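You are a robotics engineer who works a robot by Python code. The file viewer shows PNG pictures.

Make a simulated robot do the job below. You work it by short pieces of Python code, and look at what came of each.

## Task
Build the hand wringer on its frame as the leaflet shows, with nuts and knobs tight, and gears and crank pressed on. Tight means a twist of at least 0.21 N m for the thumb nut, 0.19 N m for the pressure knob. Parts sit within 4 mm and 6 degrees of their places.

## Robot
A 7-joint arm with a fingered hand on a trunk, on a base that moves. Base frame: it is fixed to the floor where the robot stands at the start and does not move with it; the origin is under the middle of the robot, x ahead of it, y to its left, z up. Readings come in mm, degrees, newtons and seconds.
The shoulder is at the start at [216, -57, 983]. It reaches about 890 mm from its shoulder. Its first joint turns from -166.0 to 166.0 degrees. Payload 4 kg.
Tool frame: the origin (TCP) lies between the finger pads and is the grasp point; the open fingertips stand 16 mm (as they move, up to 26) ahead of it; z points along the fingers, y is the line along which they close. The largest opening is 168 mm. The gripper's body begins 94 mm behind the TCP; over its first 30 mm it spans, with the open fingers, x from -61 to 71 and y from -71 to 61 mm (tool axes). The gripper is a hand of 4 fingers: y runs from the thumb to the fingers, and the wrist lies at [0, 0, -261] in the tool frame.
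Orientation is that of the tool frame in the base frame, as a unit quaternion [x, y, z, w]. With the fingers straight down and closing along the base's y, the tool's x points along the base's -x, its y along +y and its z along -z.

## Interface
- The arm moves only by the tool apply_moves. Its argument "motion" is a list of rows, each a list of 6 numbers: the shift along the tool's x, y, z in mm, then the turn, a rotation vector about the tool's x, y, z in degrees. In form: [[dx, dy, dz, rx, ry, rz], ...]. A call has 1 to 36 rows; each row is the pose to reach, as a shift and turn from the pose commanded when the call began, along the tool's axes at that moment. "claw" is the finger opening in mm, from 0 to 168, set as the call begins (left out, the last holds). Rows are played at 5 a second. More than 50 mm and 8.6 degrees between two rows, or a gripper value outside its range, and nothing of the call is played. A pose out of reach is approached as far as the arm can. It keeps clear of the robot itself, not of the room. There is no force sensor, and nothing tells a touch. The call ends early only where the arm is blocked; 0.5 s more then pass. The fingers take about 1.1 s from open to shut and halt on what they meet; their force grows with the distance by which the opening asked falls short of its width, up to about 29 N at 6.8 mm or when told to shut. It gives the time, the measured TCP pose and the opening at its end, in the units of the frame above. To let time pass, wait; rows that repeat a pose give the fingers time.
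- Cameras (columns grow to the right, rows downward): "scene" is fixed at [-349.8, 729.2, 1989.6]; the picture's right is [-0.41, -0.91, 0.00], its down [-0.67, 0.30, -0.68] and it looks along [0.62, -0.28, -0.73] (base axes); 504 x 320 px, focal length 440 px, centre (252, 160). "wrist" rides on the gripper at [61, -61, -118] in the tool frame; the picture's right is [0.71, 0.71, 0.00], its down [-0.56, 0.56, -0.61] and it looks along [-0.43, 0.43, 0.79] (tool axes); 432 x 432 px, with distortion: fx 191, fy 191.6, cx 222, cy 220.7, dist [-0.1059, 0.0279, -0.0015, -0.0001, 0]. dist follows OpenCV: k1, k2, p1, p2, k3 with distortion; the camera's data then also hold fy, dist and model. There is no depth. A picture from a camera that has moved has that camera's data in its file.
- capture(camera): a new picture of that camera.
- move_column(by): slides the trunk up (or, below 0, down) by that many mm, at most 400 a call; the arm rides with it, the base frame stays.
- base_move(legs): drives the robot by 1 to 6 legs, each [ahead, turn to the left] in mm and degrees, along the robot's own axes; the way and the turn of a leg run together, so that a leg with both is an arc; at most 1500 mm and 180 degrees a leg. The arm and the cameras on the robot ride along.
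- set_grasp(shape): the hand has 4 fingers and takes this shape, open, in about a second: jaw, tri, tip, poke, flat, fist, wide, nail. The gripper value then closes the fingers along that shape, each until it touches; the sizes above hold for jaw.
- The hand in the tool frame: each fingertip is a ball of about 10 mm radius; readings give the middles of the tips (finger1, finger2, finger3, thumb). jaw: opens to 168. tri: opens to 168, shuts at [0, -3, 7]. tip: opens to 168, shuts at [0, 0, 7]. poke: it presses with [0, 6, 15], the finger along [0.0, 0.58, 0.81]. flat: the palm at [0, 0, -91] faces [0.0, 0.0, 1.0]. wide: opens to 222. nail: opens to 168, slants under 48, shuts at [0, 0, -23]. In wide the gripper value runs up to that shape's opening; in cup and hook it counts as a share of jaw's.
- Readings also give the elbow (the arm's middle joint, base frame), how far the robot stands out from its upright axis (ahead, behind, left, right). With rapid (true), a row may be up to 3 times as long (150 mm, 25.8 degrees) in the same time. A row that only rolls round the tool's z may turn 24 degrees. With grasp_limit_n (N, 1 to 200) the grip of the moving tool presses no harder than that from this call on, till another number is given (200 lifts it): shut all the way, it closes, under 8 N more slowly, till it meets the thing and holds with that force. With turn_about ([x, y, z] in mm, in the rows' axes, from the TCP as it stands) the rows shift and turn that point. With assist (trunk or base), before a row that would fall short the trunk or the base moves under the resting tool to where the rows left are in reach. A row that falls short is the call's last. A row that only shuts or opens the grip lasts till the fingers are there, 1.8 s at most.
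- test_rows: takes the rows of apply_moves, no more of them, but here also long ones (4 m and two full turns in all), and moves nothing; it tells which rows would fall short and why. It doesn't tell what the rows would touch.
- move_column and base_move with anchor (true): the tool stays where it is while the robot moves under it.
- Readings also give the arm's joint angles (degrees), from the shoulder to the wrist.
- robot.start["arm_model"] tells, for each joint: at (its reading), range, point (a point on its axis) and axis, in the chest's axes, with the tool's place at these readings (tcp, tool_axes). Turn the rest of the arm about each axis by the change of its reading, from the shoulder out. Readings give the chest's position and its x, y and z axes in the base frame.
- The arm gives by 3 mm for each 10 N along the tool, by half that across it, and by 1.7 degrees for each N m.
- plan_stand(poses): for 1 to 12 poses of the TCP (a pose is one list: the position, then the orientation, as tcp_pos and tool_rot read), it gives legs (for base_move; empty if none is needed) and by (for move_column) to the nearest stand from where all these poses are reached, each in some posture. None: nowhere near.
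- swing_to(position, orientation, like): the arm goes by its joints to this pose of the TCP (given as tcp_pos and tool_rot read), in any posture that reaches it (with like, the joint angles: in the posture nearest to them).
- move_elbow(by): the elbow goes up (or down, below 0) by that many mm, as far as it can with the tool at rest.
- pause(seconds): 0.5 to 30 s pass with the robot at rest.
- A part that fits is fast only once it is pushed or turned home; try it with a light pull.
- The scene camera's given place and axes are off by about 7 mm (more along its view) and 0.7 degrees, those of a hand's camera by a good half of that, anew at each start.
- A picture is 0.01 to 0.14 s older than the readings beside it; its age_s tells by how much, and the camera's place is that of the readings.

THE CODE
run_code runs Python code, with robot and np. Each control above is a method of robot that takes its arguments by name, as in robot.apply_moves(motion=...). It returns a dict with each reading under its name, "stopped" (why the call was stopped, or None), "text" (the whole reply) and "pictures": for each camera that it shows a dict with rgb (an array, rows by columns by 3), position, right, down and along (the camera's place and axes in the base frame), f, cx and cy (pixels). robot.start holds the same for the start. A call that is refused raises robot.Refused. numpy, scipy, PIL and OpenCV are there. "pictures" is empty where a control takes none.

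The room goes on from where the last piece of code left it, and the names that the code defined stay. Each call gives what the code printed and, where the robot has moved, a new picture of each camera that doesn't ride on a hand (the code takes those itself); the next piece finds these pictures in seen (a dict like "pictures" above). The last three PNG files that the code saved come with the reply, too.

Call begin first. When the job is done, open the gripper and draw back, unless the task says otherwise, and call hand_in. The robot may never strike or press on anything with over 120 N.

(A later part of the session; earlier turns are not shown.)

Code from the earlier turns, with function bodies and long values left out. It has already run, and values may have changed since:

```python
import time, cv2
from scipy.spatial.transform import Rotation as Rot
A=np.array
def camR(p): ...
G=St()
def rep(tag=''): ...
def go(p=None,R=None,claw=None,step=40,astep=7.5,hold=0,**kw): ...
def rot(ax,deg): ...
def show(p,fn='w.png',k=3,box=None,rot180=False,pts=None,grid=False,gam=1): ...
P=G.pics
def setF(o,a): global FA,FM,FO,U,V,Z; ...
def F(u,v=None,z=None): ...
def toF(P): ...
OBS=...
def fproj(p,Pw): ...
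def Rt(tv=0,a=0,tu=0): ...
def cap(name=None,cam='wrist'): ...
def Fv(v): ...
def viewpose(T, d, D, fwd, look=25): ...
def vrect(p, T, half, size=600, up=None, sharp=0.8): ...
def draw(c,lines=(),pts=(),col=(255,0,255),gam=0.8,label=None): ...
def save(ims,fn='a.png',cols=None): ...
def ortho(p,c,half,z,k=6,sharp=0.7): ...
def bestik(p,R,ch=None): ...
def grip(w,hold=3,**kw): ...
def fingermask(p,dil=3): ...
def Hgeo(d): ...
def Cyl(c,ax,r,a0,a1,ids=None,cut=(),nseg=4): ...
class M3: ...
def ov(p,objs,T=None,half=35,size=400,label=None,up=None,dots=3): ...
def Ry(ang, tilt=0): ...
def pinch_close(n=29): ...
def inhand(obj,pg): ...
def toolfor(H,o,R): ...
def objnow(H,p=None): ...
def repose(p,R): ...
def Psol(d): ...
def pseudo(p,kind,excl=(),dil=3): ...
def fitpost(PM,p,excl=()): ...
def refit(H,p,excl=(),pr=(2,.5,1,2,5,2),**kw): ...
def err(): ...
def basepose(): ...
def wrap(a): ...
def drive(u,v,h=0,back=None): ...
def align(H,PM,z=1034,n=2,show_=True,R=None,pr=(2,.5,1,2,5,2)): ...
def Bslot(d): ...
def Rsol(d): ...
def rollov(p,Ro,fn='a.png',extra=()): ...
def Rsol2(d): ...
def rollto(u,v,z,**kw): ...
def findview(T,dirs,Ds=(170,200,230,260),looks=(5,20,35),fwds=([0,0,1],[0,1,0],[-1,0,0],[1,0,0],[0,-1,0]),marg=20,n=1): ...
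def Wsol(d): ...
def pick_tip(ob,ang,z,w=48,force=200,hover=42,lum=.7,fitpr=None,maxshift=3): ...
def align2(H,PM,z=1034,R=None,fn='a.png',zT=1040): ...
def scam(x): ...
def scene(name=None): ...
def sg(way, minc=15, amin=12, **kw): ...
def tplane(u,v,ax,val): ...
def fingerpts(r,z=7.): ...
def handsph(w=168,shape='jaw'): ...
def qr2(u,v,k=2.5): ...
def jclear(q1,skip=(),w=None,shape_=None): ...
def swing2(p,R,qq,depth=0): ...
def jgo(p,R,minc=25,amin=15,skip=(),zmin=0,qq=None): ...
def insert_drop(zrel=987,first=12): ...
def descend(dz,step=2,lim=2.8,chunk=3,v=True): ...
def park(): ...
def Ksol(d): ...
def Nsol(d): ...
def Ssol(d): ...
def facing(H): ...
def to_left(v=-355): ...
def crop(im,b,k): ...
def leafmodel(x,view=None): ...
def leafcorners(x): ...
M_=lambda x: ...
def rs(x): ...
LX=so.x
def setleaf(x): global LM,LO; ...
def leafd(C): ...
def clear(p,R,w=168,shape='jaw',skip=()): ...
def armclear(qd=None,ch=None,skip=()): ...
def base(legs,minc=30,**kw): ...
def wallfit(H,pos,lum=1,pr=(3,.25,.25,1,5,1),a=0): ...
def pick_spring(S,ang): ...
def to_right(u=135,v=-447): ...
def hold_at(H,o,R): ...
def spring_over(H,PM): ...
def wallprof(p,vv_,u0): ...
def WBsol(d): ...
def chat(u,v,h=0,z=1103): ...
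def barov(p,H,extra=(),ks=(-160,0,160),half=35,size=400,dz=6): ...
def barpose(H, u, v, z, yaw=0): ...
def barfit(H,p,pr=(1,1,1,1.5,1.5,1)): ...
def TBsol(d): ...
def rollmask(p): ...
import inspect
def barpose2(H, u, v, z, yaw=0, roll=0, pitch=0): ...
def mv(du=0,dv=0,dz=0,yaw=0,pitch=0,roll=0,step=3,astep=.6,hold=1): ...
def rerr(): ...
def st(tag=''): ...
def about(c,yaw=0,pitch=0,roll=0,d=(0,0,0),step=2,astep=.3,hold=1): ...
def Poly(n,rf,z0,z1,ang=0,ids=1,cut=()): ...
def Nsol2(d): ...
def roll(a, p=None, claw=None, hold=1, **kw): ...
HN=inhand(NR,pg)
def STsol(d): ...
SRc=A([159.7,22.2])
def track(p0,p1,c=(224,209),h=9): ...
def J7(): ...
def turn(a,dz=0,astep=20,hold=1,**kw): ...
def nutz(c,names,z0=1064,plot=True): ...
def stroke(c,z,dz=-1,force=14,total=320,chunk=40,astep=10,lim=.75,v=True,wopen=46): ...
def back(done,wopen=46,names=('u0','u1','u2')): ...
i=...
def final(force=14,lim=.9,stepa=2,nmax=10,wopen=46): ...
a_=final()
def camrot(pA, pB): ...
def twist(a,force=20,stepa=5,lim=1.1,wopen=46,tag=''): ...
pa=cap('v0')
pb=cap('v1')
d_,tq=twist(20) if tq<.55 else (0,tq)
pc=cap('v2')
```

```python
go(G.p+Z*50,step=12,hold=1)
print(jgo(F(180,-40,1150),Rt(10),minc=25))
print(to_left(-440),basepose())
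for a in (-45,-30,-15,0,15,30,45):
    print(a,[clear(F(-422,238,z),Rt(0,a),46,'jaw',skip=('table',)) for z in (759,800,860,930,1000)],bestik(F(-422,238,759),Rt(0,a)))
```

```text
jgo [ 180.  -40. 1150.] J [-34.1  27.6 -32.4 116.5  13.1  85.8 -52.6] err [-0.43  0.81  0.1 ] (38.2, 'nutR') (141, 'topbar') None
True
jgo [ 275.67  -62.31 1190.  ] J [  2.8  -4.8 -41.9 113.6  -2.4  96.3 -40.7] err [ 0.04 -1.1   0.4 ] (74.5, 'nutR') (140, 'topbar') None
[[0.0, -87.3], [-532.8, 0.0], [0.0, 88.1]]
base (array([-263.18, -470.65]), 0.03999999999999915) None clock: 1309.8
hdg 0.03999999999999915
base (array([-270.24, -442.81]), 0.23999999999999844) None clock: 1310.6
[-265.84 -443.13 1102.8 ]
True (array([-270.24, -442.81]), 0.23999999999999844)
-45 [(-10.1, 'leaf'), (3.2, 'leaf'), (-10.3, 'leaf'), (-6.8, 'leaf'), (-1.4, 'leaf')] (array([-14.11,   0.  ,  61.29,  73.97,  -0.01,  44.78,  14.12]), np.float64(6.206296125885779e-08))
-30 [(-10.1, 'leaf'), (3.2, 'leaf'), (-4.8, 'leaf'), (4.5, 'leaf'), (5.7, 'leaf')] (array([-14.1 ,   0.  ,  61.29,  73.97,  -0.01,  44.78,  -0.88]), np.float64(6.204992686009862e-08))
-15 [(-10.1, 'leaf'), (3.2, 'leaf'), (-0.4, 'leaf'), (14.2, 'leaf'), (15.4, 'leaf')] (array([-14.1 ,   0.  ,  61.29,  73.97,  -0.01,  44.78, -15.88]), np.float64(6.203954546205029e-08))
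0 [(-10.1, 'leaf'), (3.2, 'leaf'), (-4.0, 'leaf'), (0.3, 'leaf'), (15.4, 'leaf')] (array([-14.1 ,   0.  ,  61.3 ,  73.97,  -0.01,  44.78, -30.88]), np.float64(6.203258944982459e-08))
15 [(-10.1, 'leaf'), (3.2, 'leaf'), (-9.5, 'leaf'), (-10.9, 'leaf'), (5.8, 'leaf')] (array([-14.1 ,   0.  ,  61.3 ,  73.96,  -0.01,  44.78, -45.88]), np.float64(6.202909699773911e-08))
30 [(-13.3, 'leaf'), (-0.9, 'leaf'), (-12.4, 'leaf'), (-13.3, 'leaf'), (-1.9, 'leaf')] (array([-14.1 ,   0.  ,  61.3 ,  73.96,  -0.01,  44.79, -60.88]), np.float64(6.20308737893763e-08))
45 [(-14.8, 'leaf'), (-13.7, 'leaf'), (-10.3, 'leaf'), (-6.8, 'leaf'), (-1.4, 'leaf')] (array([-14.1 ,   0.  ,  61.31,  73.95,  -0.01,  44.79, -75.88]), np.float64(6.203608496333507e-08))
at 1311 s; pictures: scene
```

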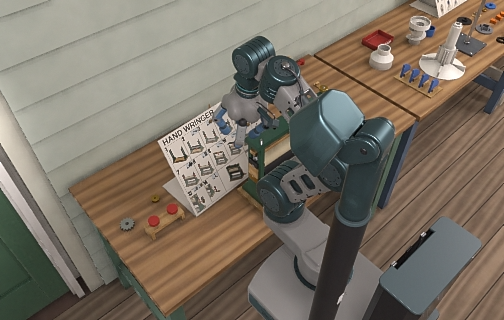

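```python
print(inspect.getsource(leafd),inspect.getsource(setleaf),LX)
grip(168,hold=4)
print(jgo(F(-480,60,1050),Rt(10),minc=30))
p=cap('L0');show(p,'a.png',k=2.2)
save([ortho(p,(-450,200),140,750,k=3.5)],'b.png')
```

```text
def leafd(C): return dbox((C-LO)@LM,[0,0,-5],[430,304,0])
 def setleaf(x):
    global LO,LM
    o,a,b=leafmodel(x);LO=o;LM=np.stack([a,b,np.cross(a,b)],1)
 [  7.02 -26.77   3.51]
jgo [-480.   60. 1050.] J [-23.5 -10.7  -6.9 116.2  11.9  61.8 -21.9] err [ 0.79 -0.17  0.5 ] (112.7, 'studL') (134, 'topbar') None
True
at 1314 s; pictures: scene, a.png, b.png
```

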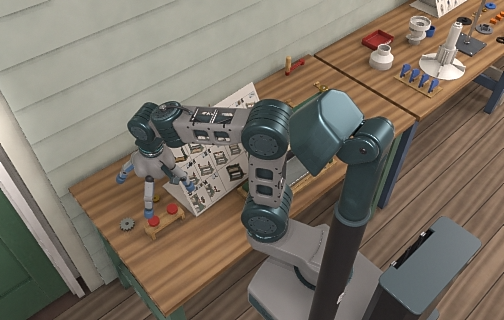

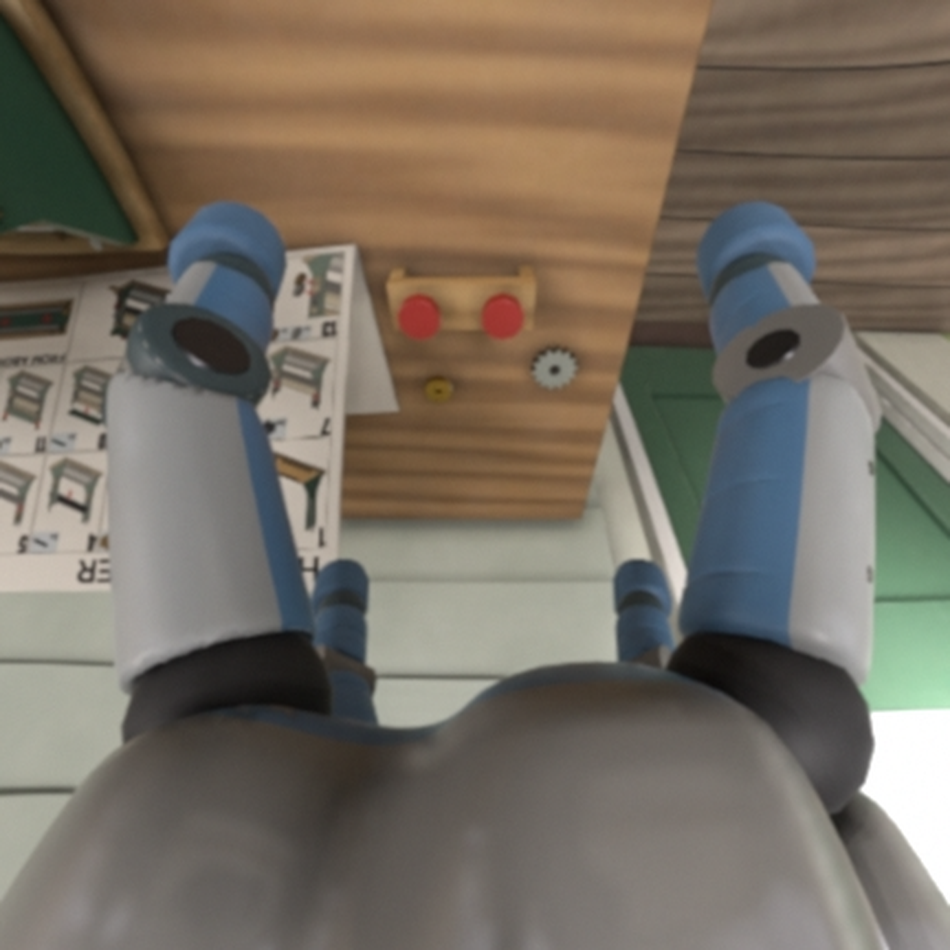

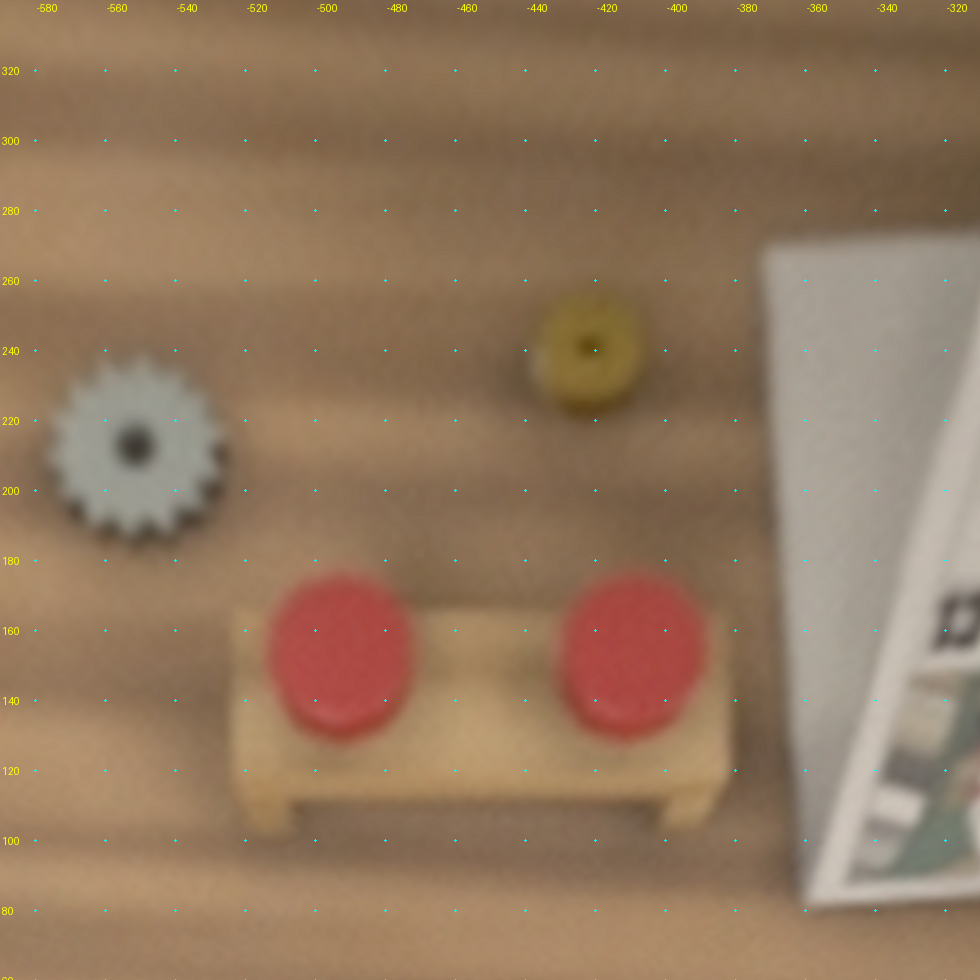

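```python
cs=[toF(LO+LM@A(x)) for x in ([0,0,0],[430,0,0],[430,304,0],[0,304,0])];print(A(cs))
L=[np.linspace(cs[i],cs[(i+1)%4],20) for i in range(4)]
c=vrect(p,[-370,160,890],190,800,up=[0,0,1]);save([draw(c,lines=L)],'b.png')
def Rtilt(tilt,dirn,a):
    # wrist leans toward frame direction dirn (deg from +U) by tilt
    ax=Fv([-np.sin(np.radians(dirn)),np.cos(np.radians(dirn)),0]);return rot(ax,tilt)@Rt(0,a)
res=[]
for tilt in (0,3,4,5,6,8):
    best=max(((clear(F(-422,238.5,759),Rtilt(tilt,d,a),44,'jaw',skip=('table',)),d,a) for d in (110,135,160,180) for a in range(-120,130,15)),key=lambda x:x[0][0])
    R=Rtilt(tilt,*best[1:]);q,e=bestik(F(-422,238.5,759),R);print(tilt,best,q,round(e,1),armclear(q))
```

```text
[[-364.95   78.17  738.  ]
 [  64.24  104.52  738.  ]
 [  54.82  256.23 1001.26]
 [-374.37  229.88 1001.26]]
0 ((-10.0, 'leaf'), 110, -120) [-14.11  -0.    61.18  73.8    0.01  45.02  89.11] 0.0 (-3, 'leaf')
3 ((2.6, 'leaf'), 180, -120) [-15.76  -0.02  61.98  72.26   4.21  46.51  87.75] 0.0 (10, 'leaf')
4 ((6.9, 'leaf'), 180, -120) [-16.3   -0.04  62.31  71.66   5.65  47.01  87.25] 0.0 (14, 'leaf')
5 ((11.2, 'leaf'), 180, -105) [-16.84  -0.06  62.67  71.04   7.11  47.53  71.71] 0.0 (18, 'leaf')
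6 ((15.4, 'leaf'), 180, -105) [-17.37  -0.08  63.07  70.37   8.59  48.05  71.14] 0.0 (22, 'leaf')
8 ((24.0, 'leaf'), 180, -90) [-18.43  -0.15  63.97  68.9   11.64  49.12  54.9 ] 0.0 (31, 'leaf')
at 1314 s; pictures: b.png
```

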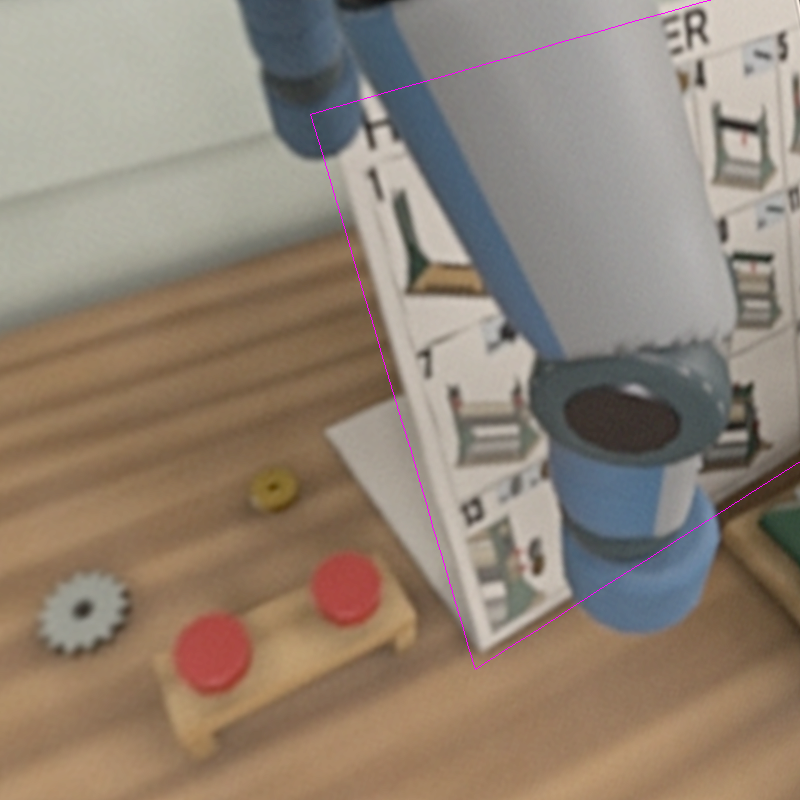

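```python
OBS['gearG']=([-577,183,740],[-523,237,756])
R6=Rtilt(6,180,-90)
grip(46,hold=6)
print(jgo(F(-480,225,930),R6,minc=25))
print(sg([(F(-455,238,830),R6),(F(-426,238.5,795),R6)],minc=12,amin=12,step=15,hold=1));rep()
p=cap('L1');show(p,'a.png',k=2)
NL=M3(Nsol2,[-422,238.5,754.2,0,0,0,14.77,7.82,3.14]);d=dict(p);d['mask']=fingermask(p);NL.fit([d],[4,4,0,0,0,0,0,0,0],lum=.7,iters=(2,1,0))
save([ov(p,[NL],T=NL.x[:3],half=35,size=500)],'b.png')
```

```text
jgo [-480.  225.  930.] J [-24.    0.8  45.1  66.6  16.   70.   53.4] err [0.42 0.82 0.2 ] (60.4, 'leaf') (175, 'leaf') None
True
True
 t=1322.6 tcp [637.1 663.7 794.4] err [-0.41  0.51 -0.6 ] rerr [ 0.15  0.15 -0.04] w 45.8 stop None J [-20.6   3.8  58.1  71.8   9.   51.5  54.8]
x [-421.82, 236.6, 754.2, 0.0, 0.0, 0.0, 14.77, 7.82, 3.14] sd [0.14, 0.15] res [3.3]
at 1323 s; pictures: scene, a.png, b.png
```

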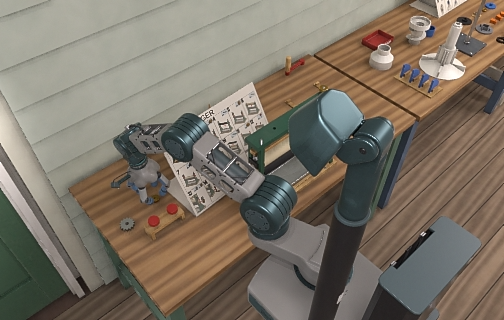

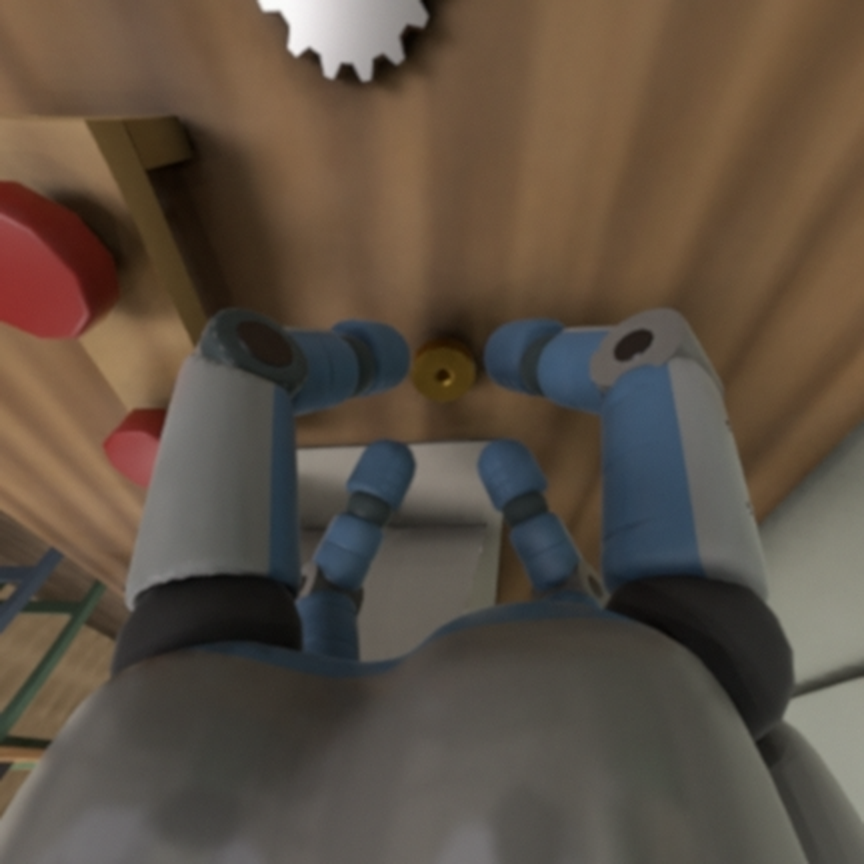

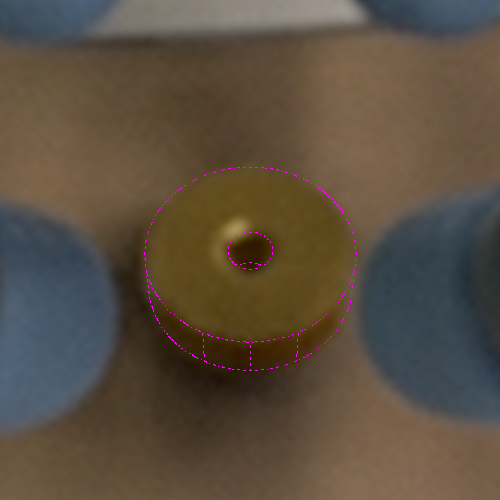

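```python
go(F(-423,236.7,772),step=8,claw=42,hold=1);go(F(-422.6,236.7,760.6),step=4,hold=2);st()
grip(0,hold=6,grasp_limit_n=5);st();p1=cap('L2')
go(F(-464,240,760.8),step=6,hold=2);st();p2=cap('L3')
grip(46,hold=4);p3=cap('L4')
save([ov(q,[],T=toF(q['est'][0])-[0,0,6],half=40,size=400) for q in (p1,p2,p3)],'b.png')
go(G.p+Z*35,step=10,hold=1)
print(sg([(F(-464,240,800),Rt(0,-90))],minc=12,amin=12,step=10,astep=2,hold=2))
p=cap('L5');NL.x[:2]=[-463,240];d=dict(p);d['mask']=fingermask(p);NL.fit([d],[4,4,0,0,0,0,0,0,0],lum=.7,iters=(2,1,0));show(p,'a.png',k=2)
```

```text
cmd [-422.6  236.7  760.6] err [ 0.1   0.28 -0.4 ] rerr [-0.07  0.08 -0.04] w 41.8
 cmd [-422.6  236.7  760.6] err [-0.14 -0.17 -0.5 ] rerr [-0.07  0.08 -0.04] w 25.0
 cmd [-464.   240.   760.8] err [ 1.43  1.47 -0.7 ] rerr [-0.07  0.08 -0.04] w 25.7
True
x [-462.78, 240.72, 754.2, 0.0, 0.0, 0.0, 14.77, 7.82, 3.14] sd [0.17, 0.19] res [4.9]
at 1332 s; pictures: scene, b.png, a.png
```

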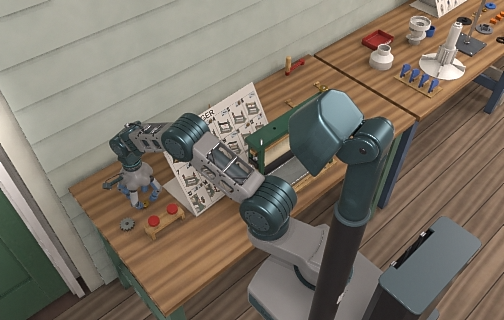

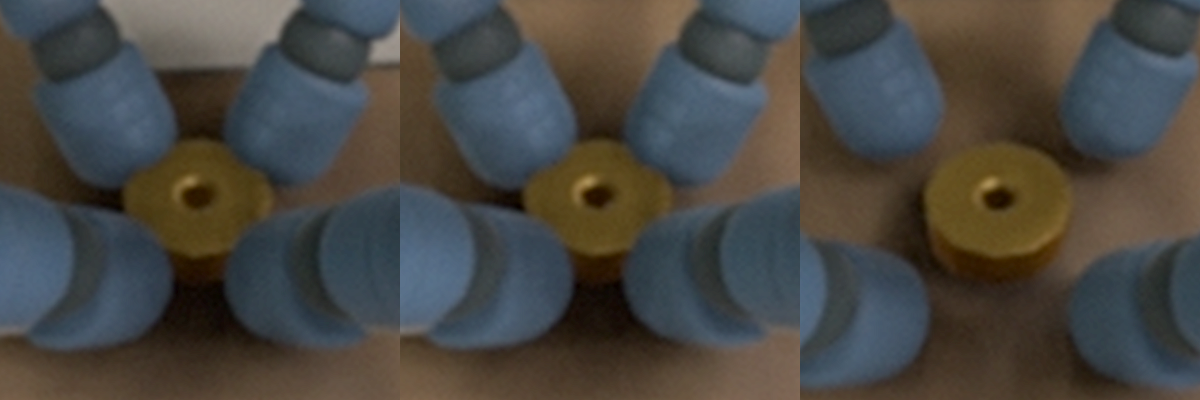

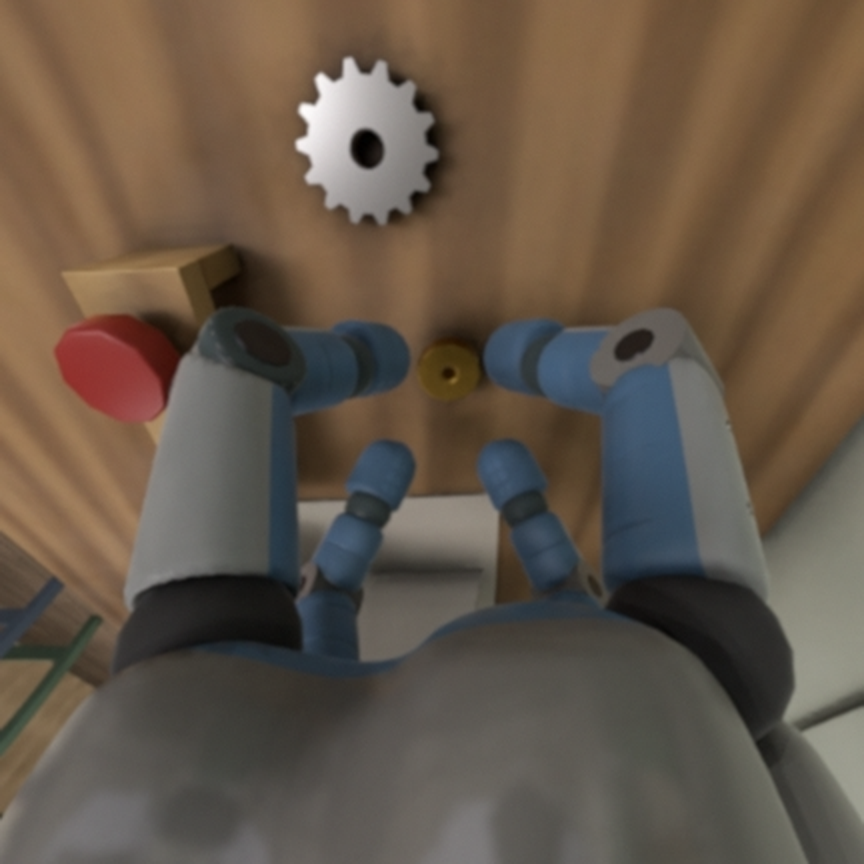

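```python
R=Rt(0,-90)
go(F(-463.3,240.5,772),R,claw=44,step=10,hold=1);go(F(-463.3,240.5,761),step=4,hold=2);p=cap('L6')
print('rel. to first nut',track(P['n1f'],p,c=(224,209),h=12))
go(F(-463.3,240.5,758.6),step=2,hold=2);st()
grip(0,hold=5,grasp_limit_n=14);st();print(G.last['fingertips']);pg=cap('pg2')
go(G.p+Z*16,step=5,hold=1);go(G.p+Z*40,step=15,hold=1);st()
p=cap('lift2');print(track(P['lift'],p,c=(224,209),h=8))
HN2=M3(HN.geo,HN.x.copy(),HN.R0,'T');d=dict(p);d['mask']=fingermask(p,1)
HN2.fit([d],[1.5,1.5,.7,3,3,0,0,0,0],lum=.7,iters=(1,0,0))
save([ov(q,[HN2],T=toF(HN2.pose(q)[0]),half=30,size=500) for q in (pg,p)],'b.png')
```

```text
rel. to first nut (array([0.67, 0.17]), 0.9)
 cmd [-463.3  240.5  758.6] err [1.68 0.99 0.8 ] rerr [0.11 0.03 0.  ] w 43.6
 cmd [-463.3  240.5  758.6] err [1.58 1.02 0.5 ] rerr [0.11 0.03 0.  ] w 24.3
[[21.2, -0.2, 7.3], [-0.3, 21.4, 5.5], [-20.6, 0.3, 6.7], [0.0, -20.1, 6.1]]
 cmd [-463.3  240.5  814.6] err [-1.22  0.43  0.5 ] rerr [0.11 0.03 0.  ] w 24.6
(array([-1.  ,  0.83]), 0.75)
x [-0.32, 0.5, 5.05, 1.26, 1.99, 0.0, 14.77, 7.82, 3.14] sd [0.33, 0.31, 0.58, 1.13, 1.27] res [5.5]
at 1340 s; pictures: scene, b.png
```

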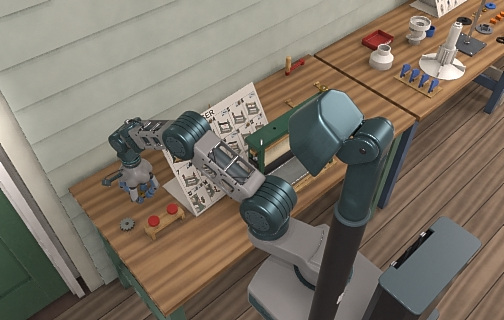

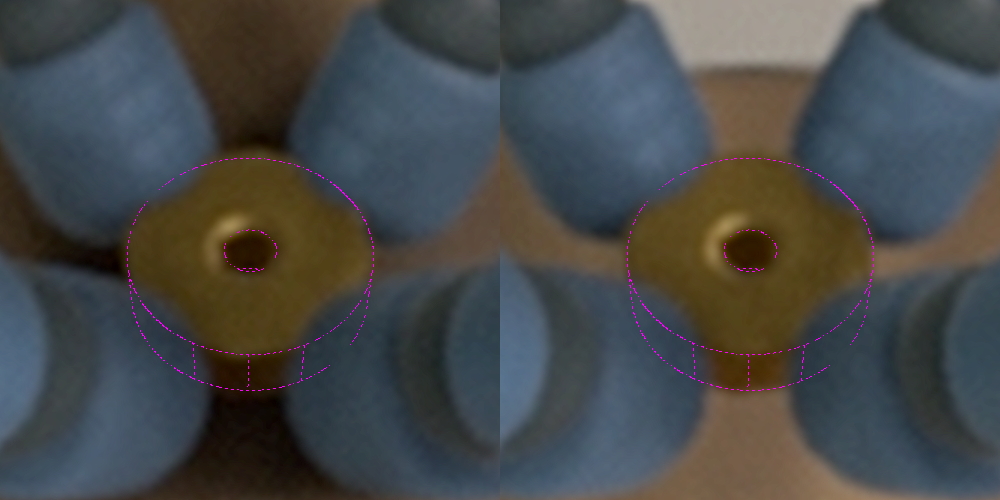

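```python
HN2.x[:6]=[-.2,.55,4.7,0,0,0]
print(sg([(F(-490,225,880),R)],minc=15,amin=15,step=25))
print(jgo(F(-470,60,1090),Rt(5,-45),minc=25))
print(bestik(F(-159.8,-21.5,1105),Rt(0)))
print(jgo(F(-230,-21.5,1125),Rt(0),minc=25))
print(sg([(F(-159.8,-21.5,1115),Rt(0)),(F(-159.8,-21.5,1100),Rt(0))],minc=10,step=12,hold=2));rep()
ST2=M3(STsol,[-159.8,-21.5,1065,0,0,0,3.4,18])
cap('s0');turn(90,astep=22,hold=2);cap('s1');rep();turn(-90,astep=22,hold=2);cap('s2');turn(-90,astep=22,hold=2);cap('s3');rep()
save([ov(P[k],[ST2,HN2],T=[-159.8,-21.5,1065],half=25,size=500,up=[0,0,1]) for k in ('s0','s1','s2','s3')],'b.png',cols=2)
```

```text
True
jgo [-470.   60. 1090.] J [-28.7   2.1  -5.  105.5   8.9  74.7  17.9] err [ 0.59 -0.28 -0.9 ] (61.2, 'leaf') (124, 'leaf') None
True
(array([ 16.39,   0.  , -24.84, 119.8 ,  -0.09,  85.05, -61.3 ]), np.float64(4.030441541137106e-06))
jgo [-230.   -21.5 1125. ] J [  7.5  -0.6 -27.6 118.1  -6.1  89.5 -45.6] err [ 0.92 -0.68  0.1 ] (63.4, 'studL') (131, 'topbar') None
True
True
 t=1348.7 tcp [ 467.9  331.5 1098.6] err [-0.3  -0.34 -1.4 ] rerr [-0.25 -0.06 -0.39] w 24.5 stop None J [ 17.5  -2.8 -24.8 121.2   1.7  83.7 -61.1]
 t=1350.7 tcp [ 467.8  333.1 1100. ] err [-0.4   1.26  0.  ] rerr [0. 0. 0.] w 24.5 stop None J [  2.1  25.2 -23.1 119.7  -0.3  83.4  18. ]
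 t=1354.5 tcp [ 468.   332.2 1099.8] err [-0.2   0.36 -0.2 ] rerr [0.1  0.06 0.  ] w 24.5 stop None J [  31.6  -26.2  -22.7  119.4   -0.7   83.3 -139.7]
at 1355 s; pictures: scene, b.png
```

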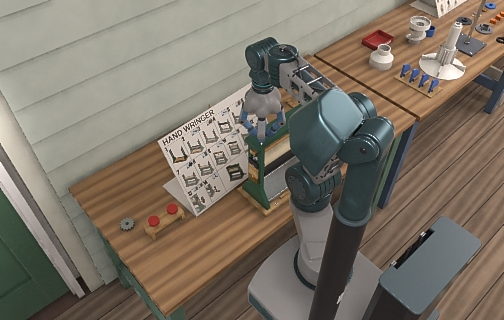

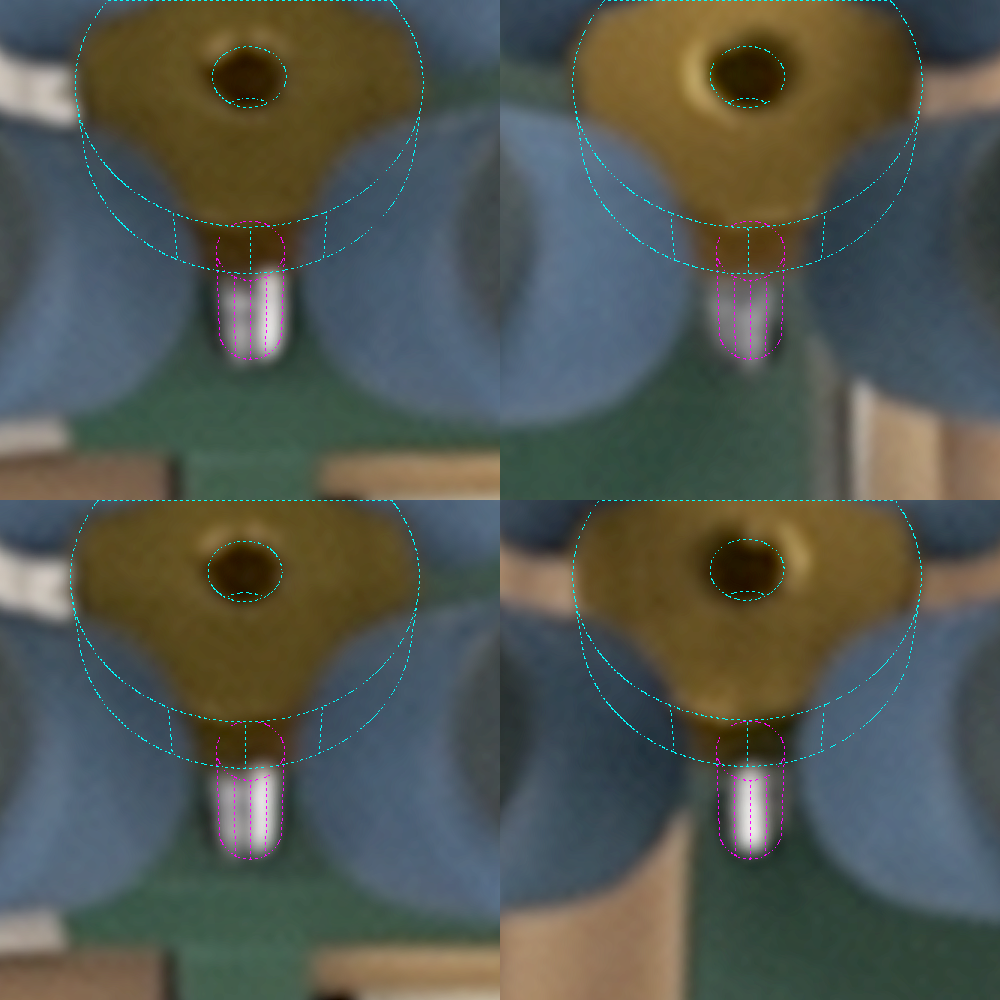

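```python
SLc=A([-159.65,-21.15])
turn(-22,hold=1);go(F(*SLc,1087),step=4,hold=2);p0=cap('s4');ims=[ov(p0,[ST2,HN2],T=[-159.8,-21.5,1068],half=25,size=400,up=[0,0,1])]
for z in (1084,1082,1080,1078,1076,1074,1072,1070.5,1069,1068):
    go(F(*SLc,z),step=2,hold=1);st();p=cap('s6');t=track(p0,p,c=(224,194),h=6);print(t)
    if err()[2]>2.6: break
ims.append(ov(p,[ST2,HN2],T=[-159.8,-21.5,1064],half=25,size=400,up=[0,0,1]))
if z<=1069:
    for i in range(4):
        turn(80,-.2,astep=10);st('J7 %.0f'%J7())
        if rerr()[2]>.9: break
    p=cap('s7');ims.append(ov(p,[ST2,HN2],T=[-159.8,-21.5,1064],half=25,size=400,up=[0,0,1]))
save(ims,'a.png')
```

```text
cmd [-159.65  -21.15 1084.  ] err [-0.21 -0.33  1.3 ] rerr [-0.15  0.06  0.15] w 24.5
(array([-0.17,  0.  ]), 0.99)
 cmd [-159.65  -21.15 1082.  ] err [-1.4   0.56  0.1 ] rerr [-0.15  0.06  0.15] w 24.5
(array([ 0.  , -0.17]), 0.99)
 cmd [-159.65  -21.15 1080.  ] err [0.09 0.31 1.1 ] rerr [-0.05  0.1   0.23] w 24.5
(array([ 0.  , -0.17]), 0.99)
 cmd [-159.65  -21.15 1078.  ] err [ 0.11 -0.64  0.7 ] rerr [-0.05  0.1   0.15] w 24.7
(array([-0.5 , -0.17]), 0.99)
 cmd [-159.65  -21.15 1076.  ] err [-1.5  -0.46  1.6 ] rerr [-0.05  0.1   0.15] w 24.6
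(array([-0.33, -0.17]), 0.99)
 cmd [-159.65  -21.15 1074.  ] err [-0.77 -0.79 -0.1 ] rerr [-0.15  0.06  0.15] w 24.1
(array([-0.17, -0.17]), 0.98)
 cmd [-159.65  -21.15 1072.  ] err [-0.11 -0.68 -0.3 ] rerr [-0.15  0.06  0.15] w 24.0
(array([-0.17, -0.17]), 0.98)
 cmd [-159.65  -21.15 1070.5 ] err [-0.86  0.29 -0.3 ] rerr [-0.15  0.06  0.15] w 24.2
(array([-0.33, -0.17]), 0.98)
 cmd [-159.65  -21.15 1069.  ] err [-0.86  0.29  1.1 ] rerr [-0.05  0.1   0.23] w 24.2
(array([-0.33,  0.  ]), 0.98)
 cmd [-159.65  -21.15 1068.  ] err [-0.88  0.19  1.7 ] rerr [0.21 0.1  0.23] w 24.3
(array([-0.17,  0.17]), 0.98)
J7 -89 cmd [-159.65  -21.15 1067.8 ] err [-1.68  0.65  2.1 ] rerr [ 0.33 -0.09  0.21] w 24.6
J7 -18 cmd [-159.65  -21.15 1067.6 ] err [-1.94  0.52  2.  ] rerr [ 0.03  0.16 -0.29] w 24.6
J7 53 cmd [-159.65  -21.15 1067.4 ] err [-2.16  0.48  2.1 ] rerr [ 0.11 -0.01  0.23] w 24.3
J7 127 cmd [-159.65  -21.15 1067.2 ] err [-0.86  0.6   1.  ] rerr [-0.08  0.08  0.05] w 25.3
at 1377 s; pictures: scene, a.png
```

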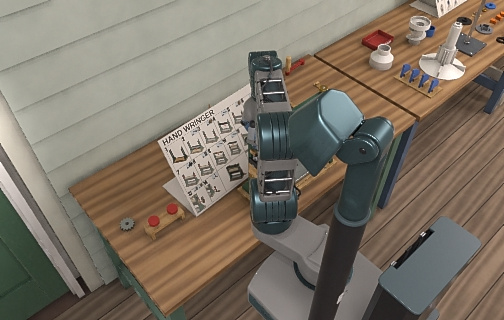

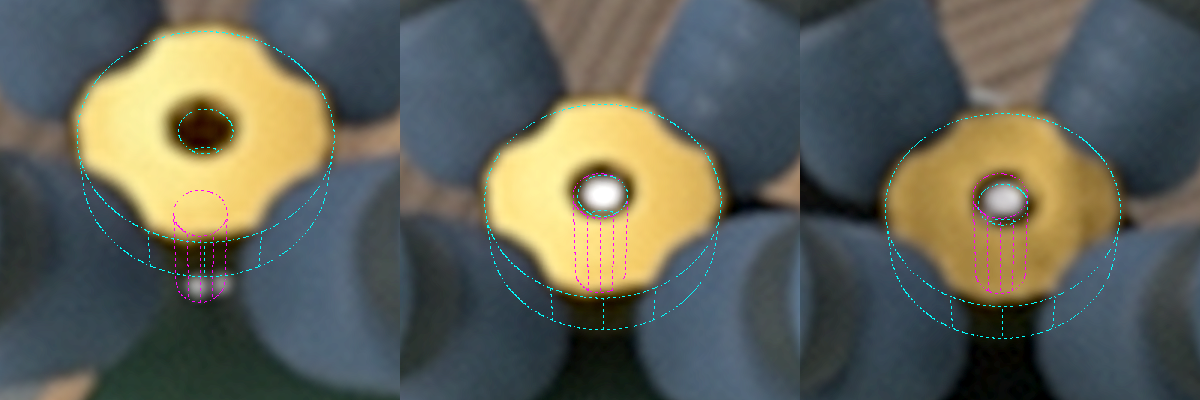

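```python
SLc=A([-160.1,-21.1])
go(F(*SLc,1068.5),step=2);back(320);N=nutz([-159.8,-21.5],['u0','u1','u2'])
for k in range(5):
    z=max(N.x[2]+3.6,1066.6)
    t,d_=stroke(SLc,z,dz=-min(1.1,z-1066.2),lim=.6)
    if t: break
    back(d_);N=nutz([-159.8,-21.5],['u0','u1','u2'])
rep();print(t,d_)
if t:
    pA=cap('twA');grip(46,hold=5);pB=cap('twB');print(camrot(pA,pB))
```

```text
nut [-160.42  -20.99 1064.98] [ 8.1  4.4 14.6]
w 24.4 23.7 [[40.0, 0.2, 0.05], [80.0, 0.4, -0.25], [120.0, -0.5, -0.15], [160.0, -0.6, -0.29], [200.0, -0.6, -0.15], [240.0, 0.4, -0.36], [280.0, 0.6, -0.0], [320.0, -0.1, 0.05]]
nut [-160.26  -21.22 1063.45] [ 7.7  4.1 14.9]
w 22.7 21.9 [[40.0, -0.0, -0.21], [80.0, -1.2, -0.25], [120.0, -1.3, 0.1], [160.0, -1.1, 0.12], [200.0, -0.0, -0.25], [240.0, 0.2, -0.02], [280.0, -0.1, -0.13], [320.0, -0.1, -0.21]]
nut [-160.2   -21.39 1063.63] [ 6.7  4.2 12.3]
w 24.7 25.0 [[40.0, -1.5, 0.15], [80.0, -1.1, -0.02], [120.0, -1.1, -0.12], [160.0, -0.9, 0.03], [200.0, -1.2, -0.15], [240.0, -1.1, -0.02], [280.0, -1.0, -0.13], [320.0, -1.0, -0.05]]
nut [-159.97  -21.41 1061.97] [ 7.9  5.1 14. ]
w 24.7 24.9 [[40.0, -0.0, 0.05], [80.0, 0.3, 0.21], [120.0, 0.8, -0.26], [160.0, 0.9, 0.12], [200.0, 0.8, -0.41], [240.0, 0.9, 0.09], [280.0, -0.3, 0.11], [320.0, 1.3, 0.56]]
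nut [-160.33  -21.32 1061.76] [ 7.3  4.6 13.6]
w 25.5 25.3 [[40.0, -0.0, 0.77]]
 t=1469.5 tcp [ 467.8  332.1 1066.5] err [-0.7  -0.14 -0.05] rerr [ 0.3  -0.13  0.77] w 25.3 stop None J [  28.1  -20.1  -23.4  126.3   -1.    77.  -124.8]
True 40
[0.07 0.15 0.79]
at 1471 s; pictures: scene, b.png
```

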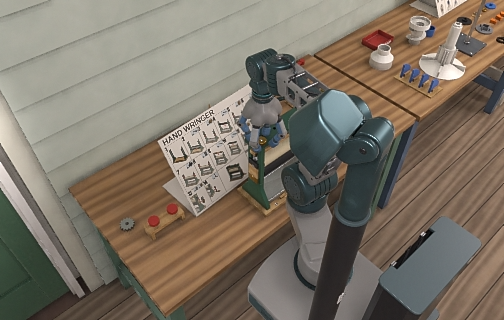

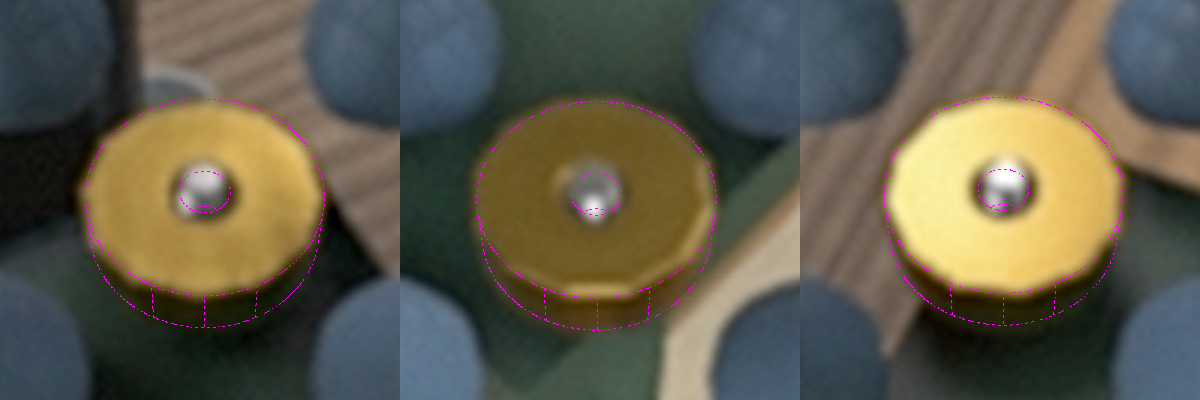

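```python
go(F(*SLc,1067.3),step=2);turn(80,astep=22,hold=2);pa=cap('v0')
d_,tq=twist(20);turn(-d_,hold=2);pb=cap('v1')
d_,tq=twist(20) if tq<.55 else (0,tq)
if d_: turn(-d_,hold=2)
pc=cap('v2')
save([ov(q,[],T=[-159.8,-21.5,1058],half=22,size=400,up=[0,0,1]) for q in (pa,pb,pc)],'b.png')
```

```text
w 22.3 turned 10 lag [0.61, 1.18] spring-back [ 0.03 -0.    0.91] torque 0.53
 w 24.2 turned 20 lag [0.75, 0.71, 0.94, 1.33] spring-back [-0.03 -0.04  1.32] torque 0.78
at 1490 s; pictures: scene, b.png
```

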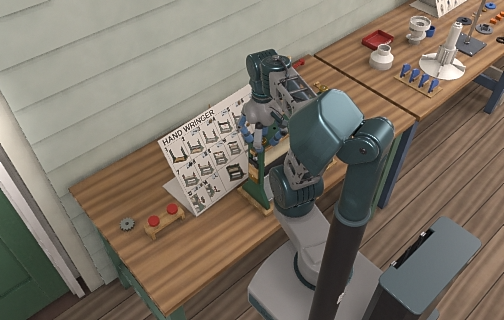

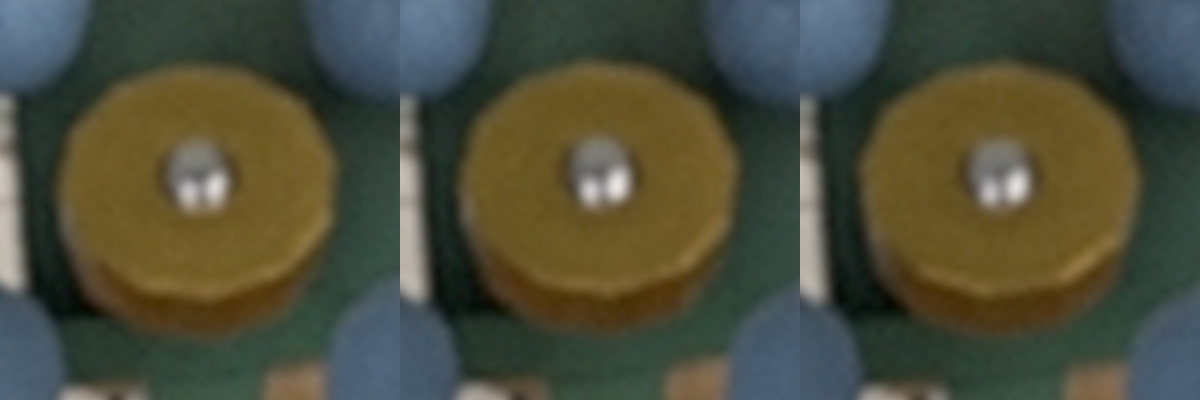

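```python
go(G.p+Z*55,step=12,hold=1)
OBS['nutL']=([-176,-37,1046],[-144,-6,1066])
grip(110,hold=4)
print(jgo(F(-300,-40,1130),Rt(0),minc=25))
print(jgo(F(-480,20,960),Rt(10),minc=25))
T=[-453,126,785]
p_,R_=viewpose(T,[0.0,0.85,-0.52],230,[0,0.5,.85],look=10)
print(toF(p_),clear(p_,R_,110),bestik(p_,R_))
if jgo(p_,R_,minc=20):
    p=cap('k0');show(p,'a.png',k=2);save([ov(p,[],T=T,half=75,size=900)],'b.png')
```

```text
jgo [-300.  -40. 1130.] J [ 14.5 -38.4 -27.4 117.3   3.8  90.2 -24.5] err [ 0.55  0.31 -0.6 ] (49.0, 'nutL') (121, 'nutL') None
True
jgo [-480.   20.  960.] J [-21.1 -18.4  -5.5 134.5   8.6  43.2 -11.6] err [ 1.04 -0.14 -0.1 ] (87.7, 'nutL') (122, 'nutL') None
True
[-453.95   71.67  891.46] (65.8, 'knobs') (array([  9.91, -89.46,  28.64, 143.  ,  47.53,  -2.17,  31.81]), np.float64(0.0010455223657604837))
jgo [-453.95   71.67  891.46] J [ 13.4 -93.   26.9 141.1  47.4   0.4  29.2] err [ 0.07  0.61 -0.96] (60.6, 'leaf') (123, 'nutL') None
at 1499 s; pictures: scene, a.png, b.png
```

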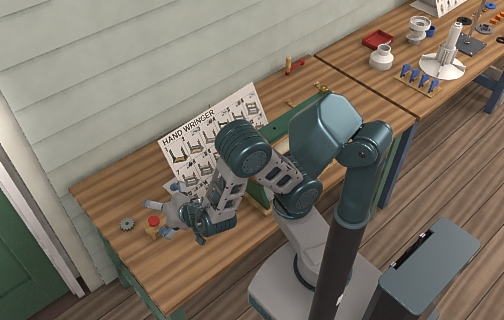

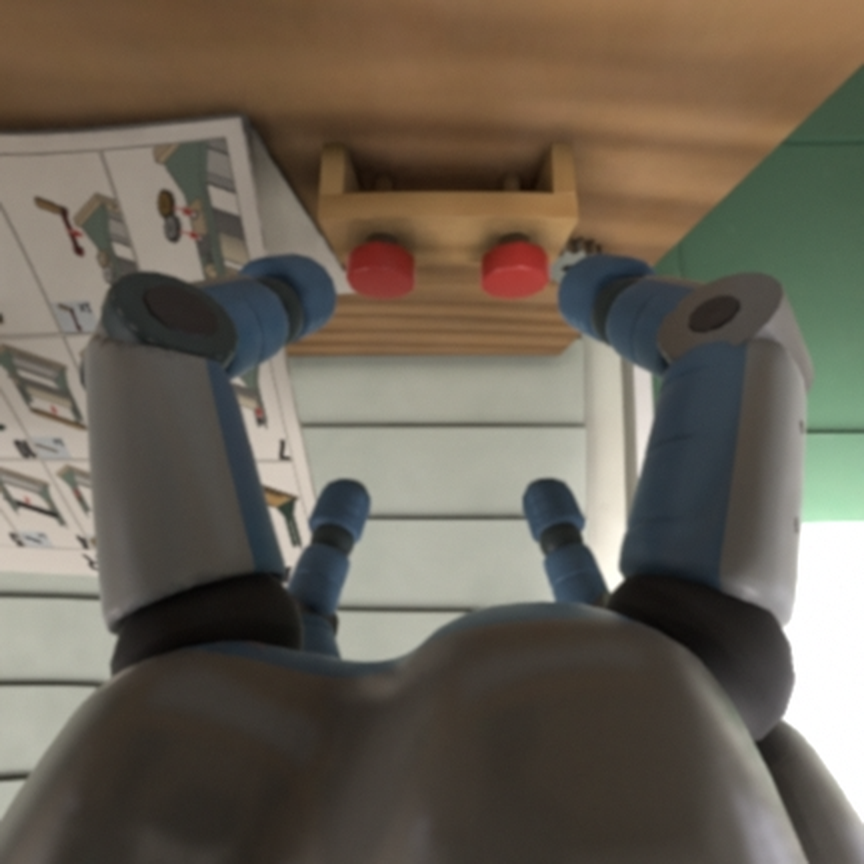

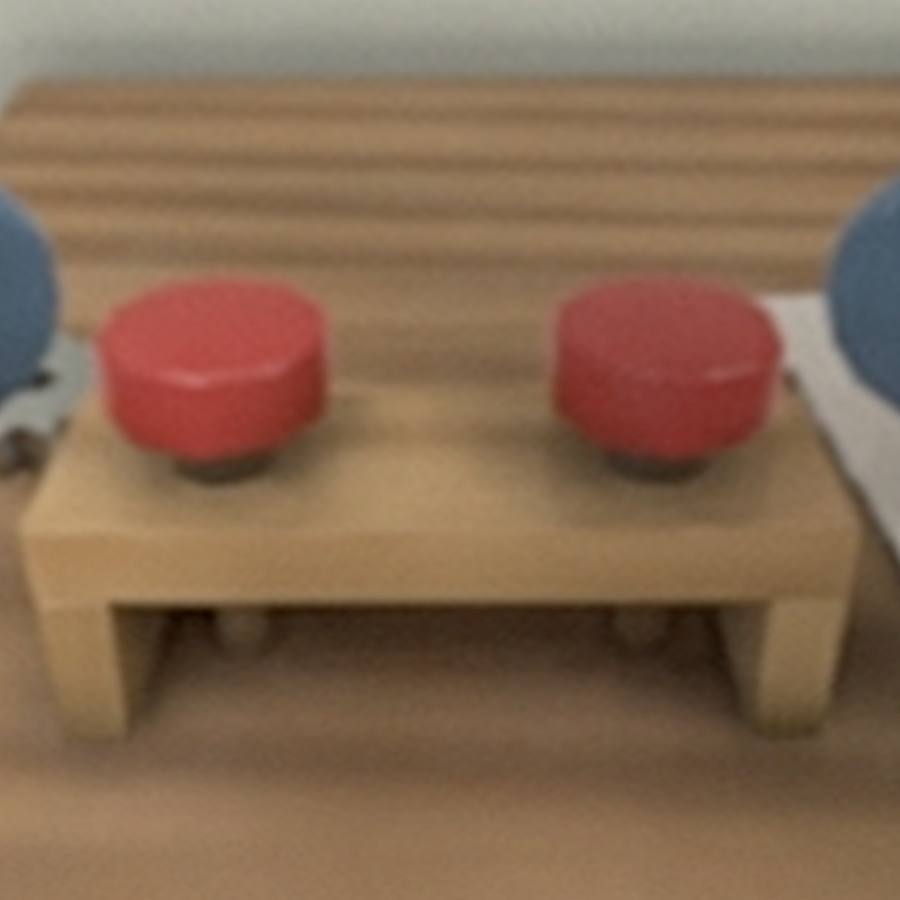

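```python
def KBsol(d): return [Cyl([0,0],2,d[0],-d[1],0,ids=1,nseg=6),Cyl([0,0],2,d[2],-d[3],-d[1],ids=20,nseg=1),Cyl([0,0],2,d[4],-d[5],-d[3],ids=30,nseg=2)]
def KHsol(d): return [Cyl([0,0],2,d[0],-d[1],0,ids=1,nseg=6)]
KA=M3(KHsol,[-490,126,802,0,0,0,17.7,14]);KB=M3(KHsol,[-416,126,802,0,0,0,17.7,14])
print(jgo(F(-490,100,900),Rt(0),minc=25))
go(F(-490,126,850),claw=70,step=15,hold=4);cap('k1');rep()
print(clear(G.p,Rt(0,-90),70),clear(G.p,Rt(0,-180),70))
turn(90,astep=22,hold=2);cap('k2');rep()
def mk(k):
    d=dict(P[k]);d['mask']=fingermask(d,3);d['mask'][290:]=0;return d
KA.fit([mk(k) for k in ('k0','k1','k2')],[3,3,3,0,0,0,1,2],lum=.3,iters=(2,1,0))
KB.fit([mk(k) for k in ('k0','k2','L0')],[3,3,3,0,0,0,1,2],lum=.3,iters=(2,1,0))
save([ov(P[k],[KA],T=[-490,126,792],half=35,size=400) for k in ('k0','k1','k2')]+[ov(P[k],[KB],T=[-416,126,792],half=35,size=400) for k in ('k0','k2','L0')],'b.png',cols=3)
show(P['k2'],'a.png',k=2)
```

```text
jgo [-490.  100.  900.] J [-16.1 -12.6  21.9 110.1  -0.1  47.9 -16.4] err [ 0.45 -0.3  -0.1 ] (41.9, 'knobs') (123, 'nutL') None
True
 t=1503.3 tcp [512.3 691.4 850.2] err [1.21 0.47 0.2 ] rerr [ 0.08 -0.14  0.08] w 68.8 stop None J [-15.5 -11.7  32.6 104.7   0.   42.5 -18. ]
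(28.6, 'knobs') (28.6, 'knobs')
 t=1504.8 tcp [510.9 690.  850.7] err [-0.19 -0.93  0.7 ] rerr [-0.06  0.1  -0.1 ] w 68.8 stop None J [-27.2   5.   32.4 105.2   0.   42.6  67.3]
x [-490.78, 125.47, 807.03, 0.0, 0.0, 0.0, 17.73, 11.98] sd [0.07, 0.09, 0.15, 0.08, 0.24] res [3.6, 2.7, 5.2]
x [-418.89, 126.23, 807.36, 0.0, 0.0, 0.0, 17.52, 12.52] sd [0.12, 0.17, 0.2, 0.11, 0.29] res [3.3, 5.5, 2.2]
at 1505 s; pictures: scene, b.png, a.png
```

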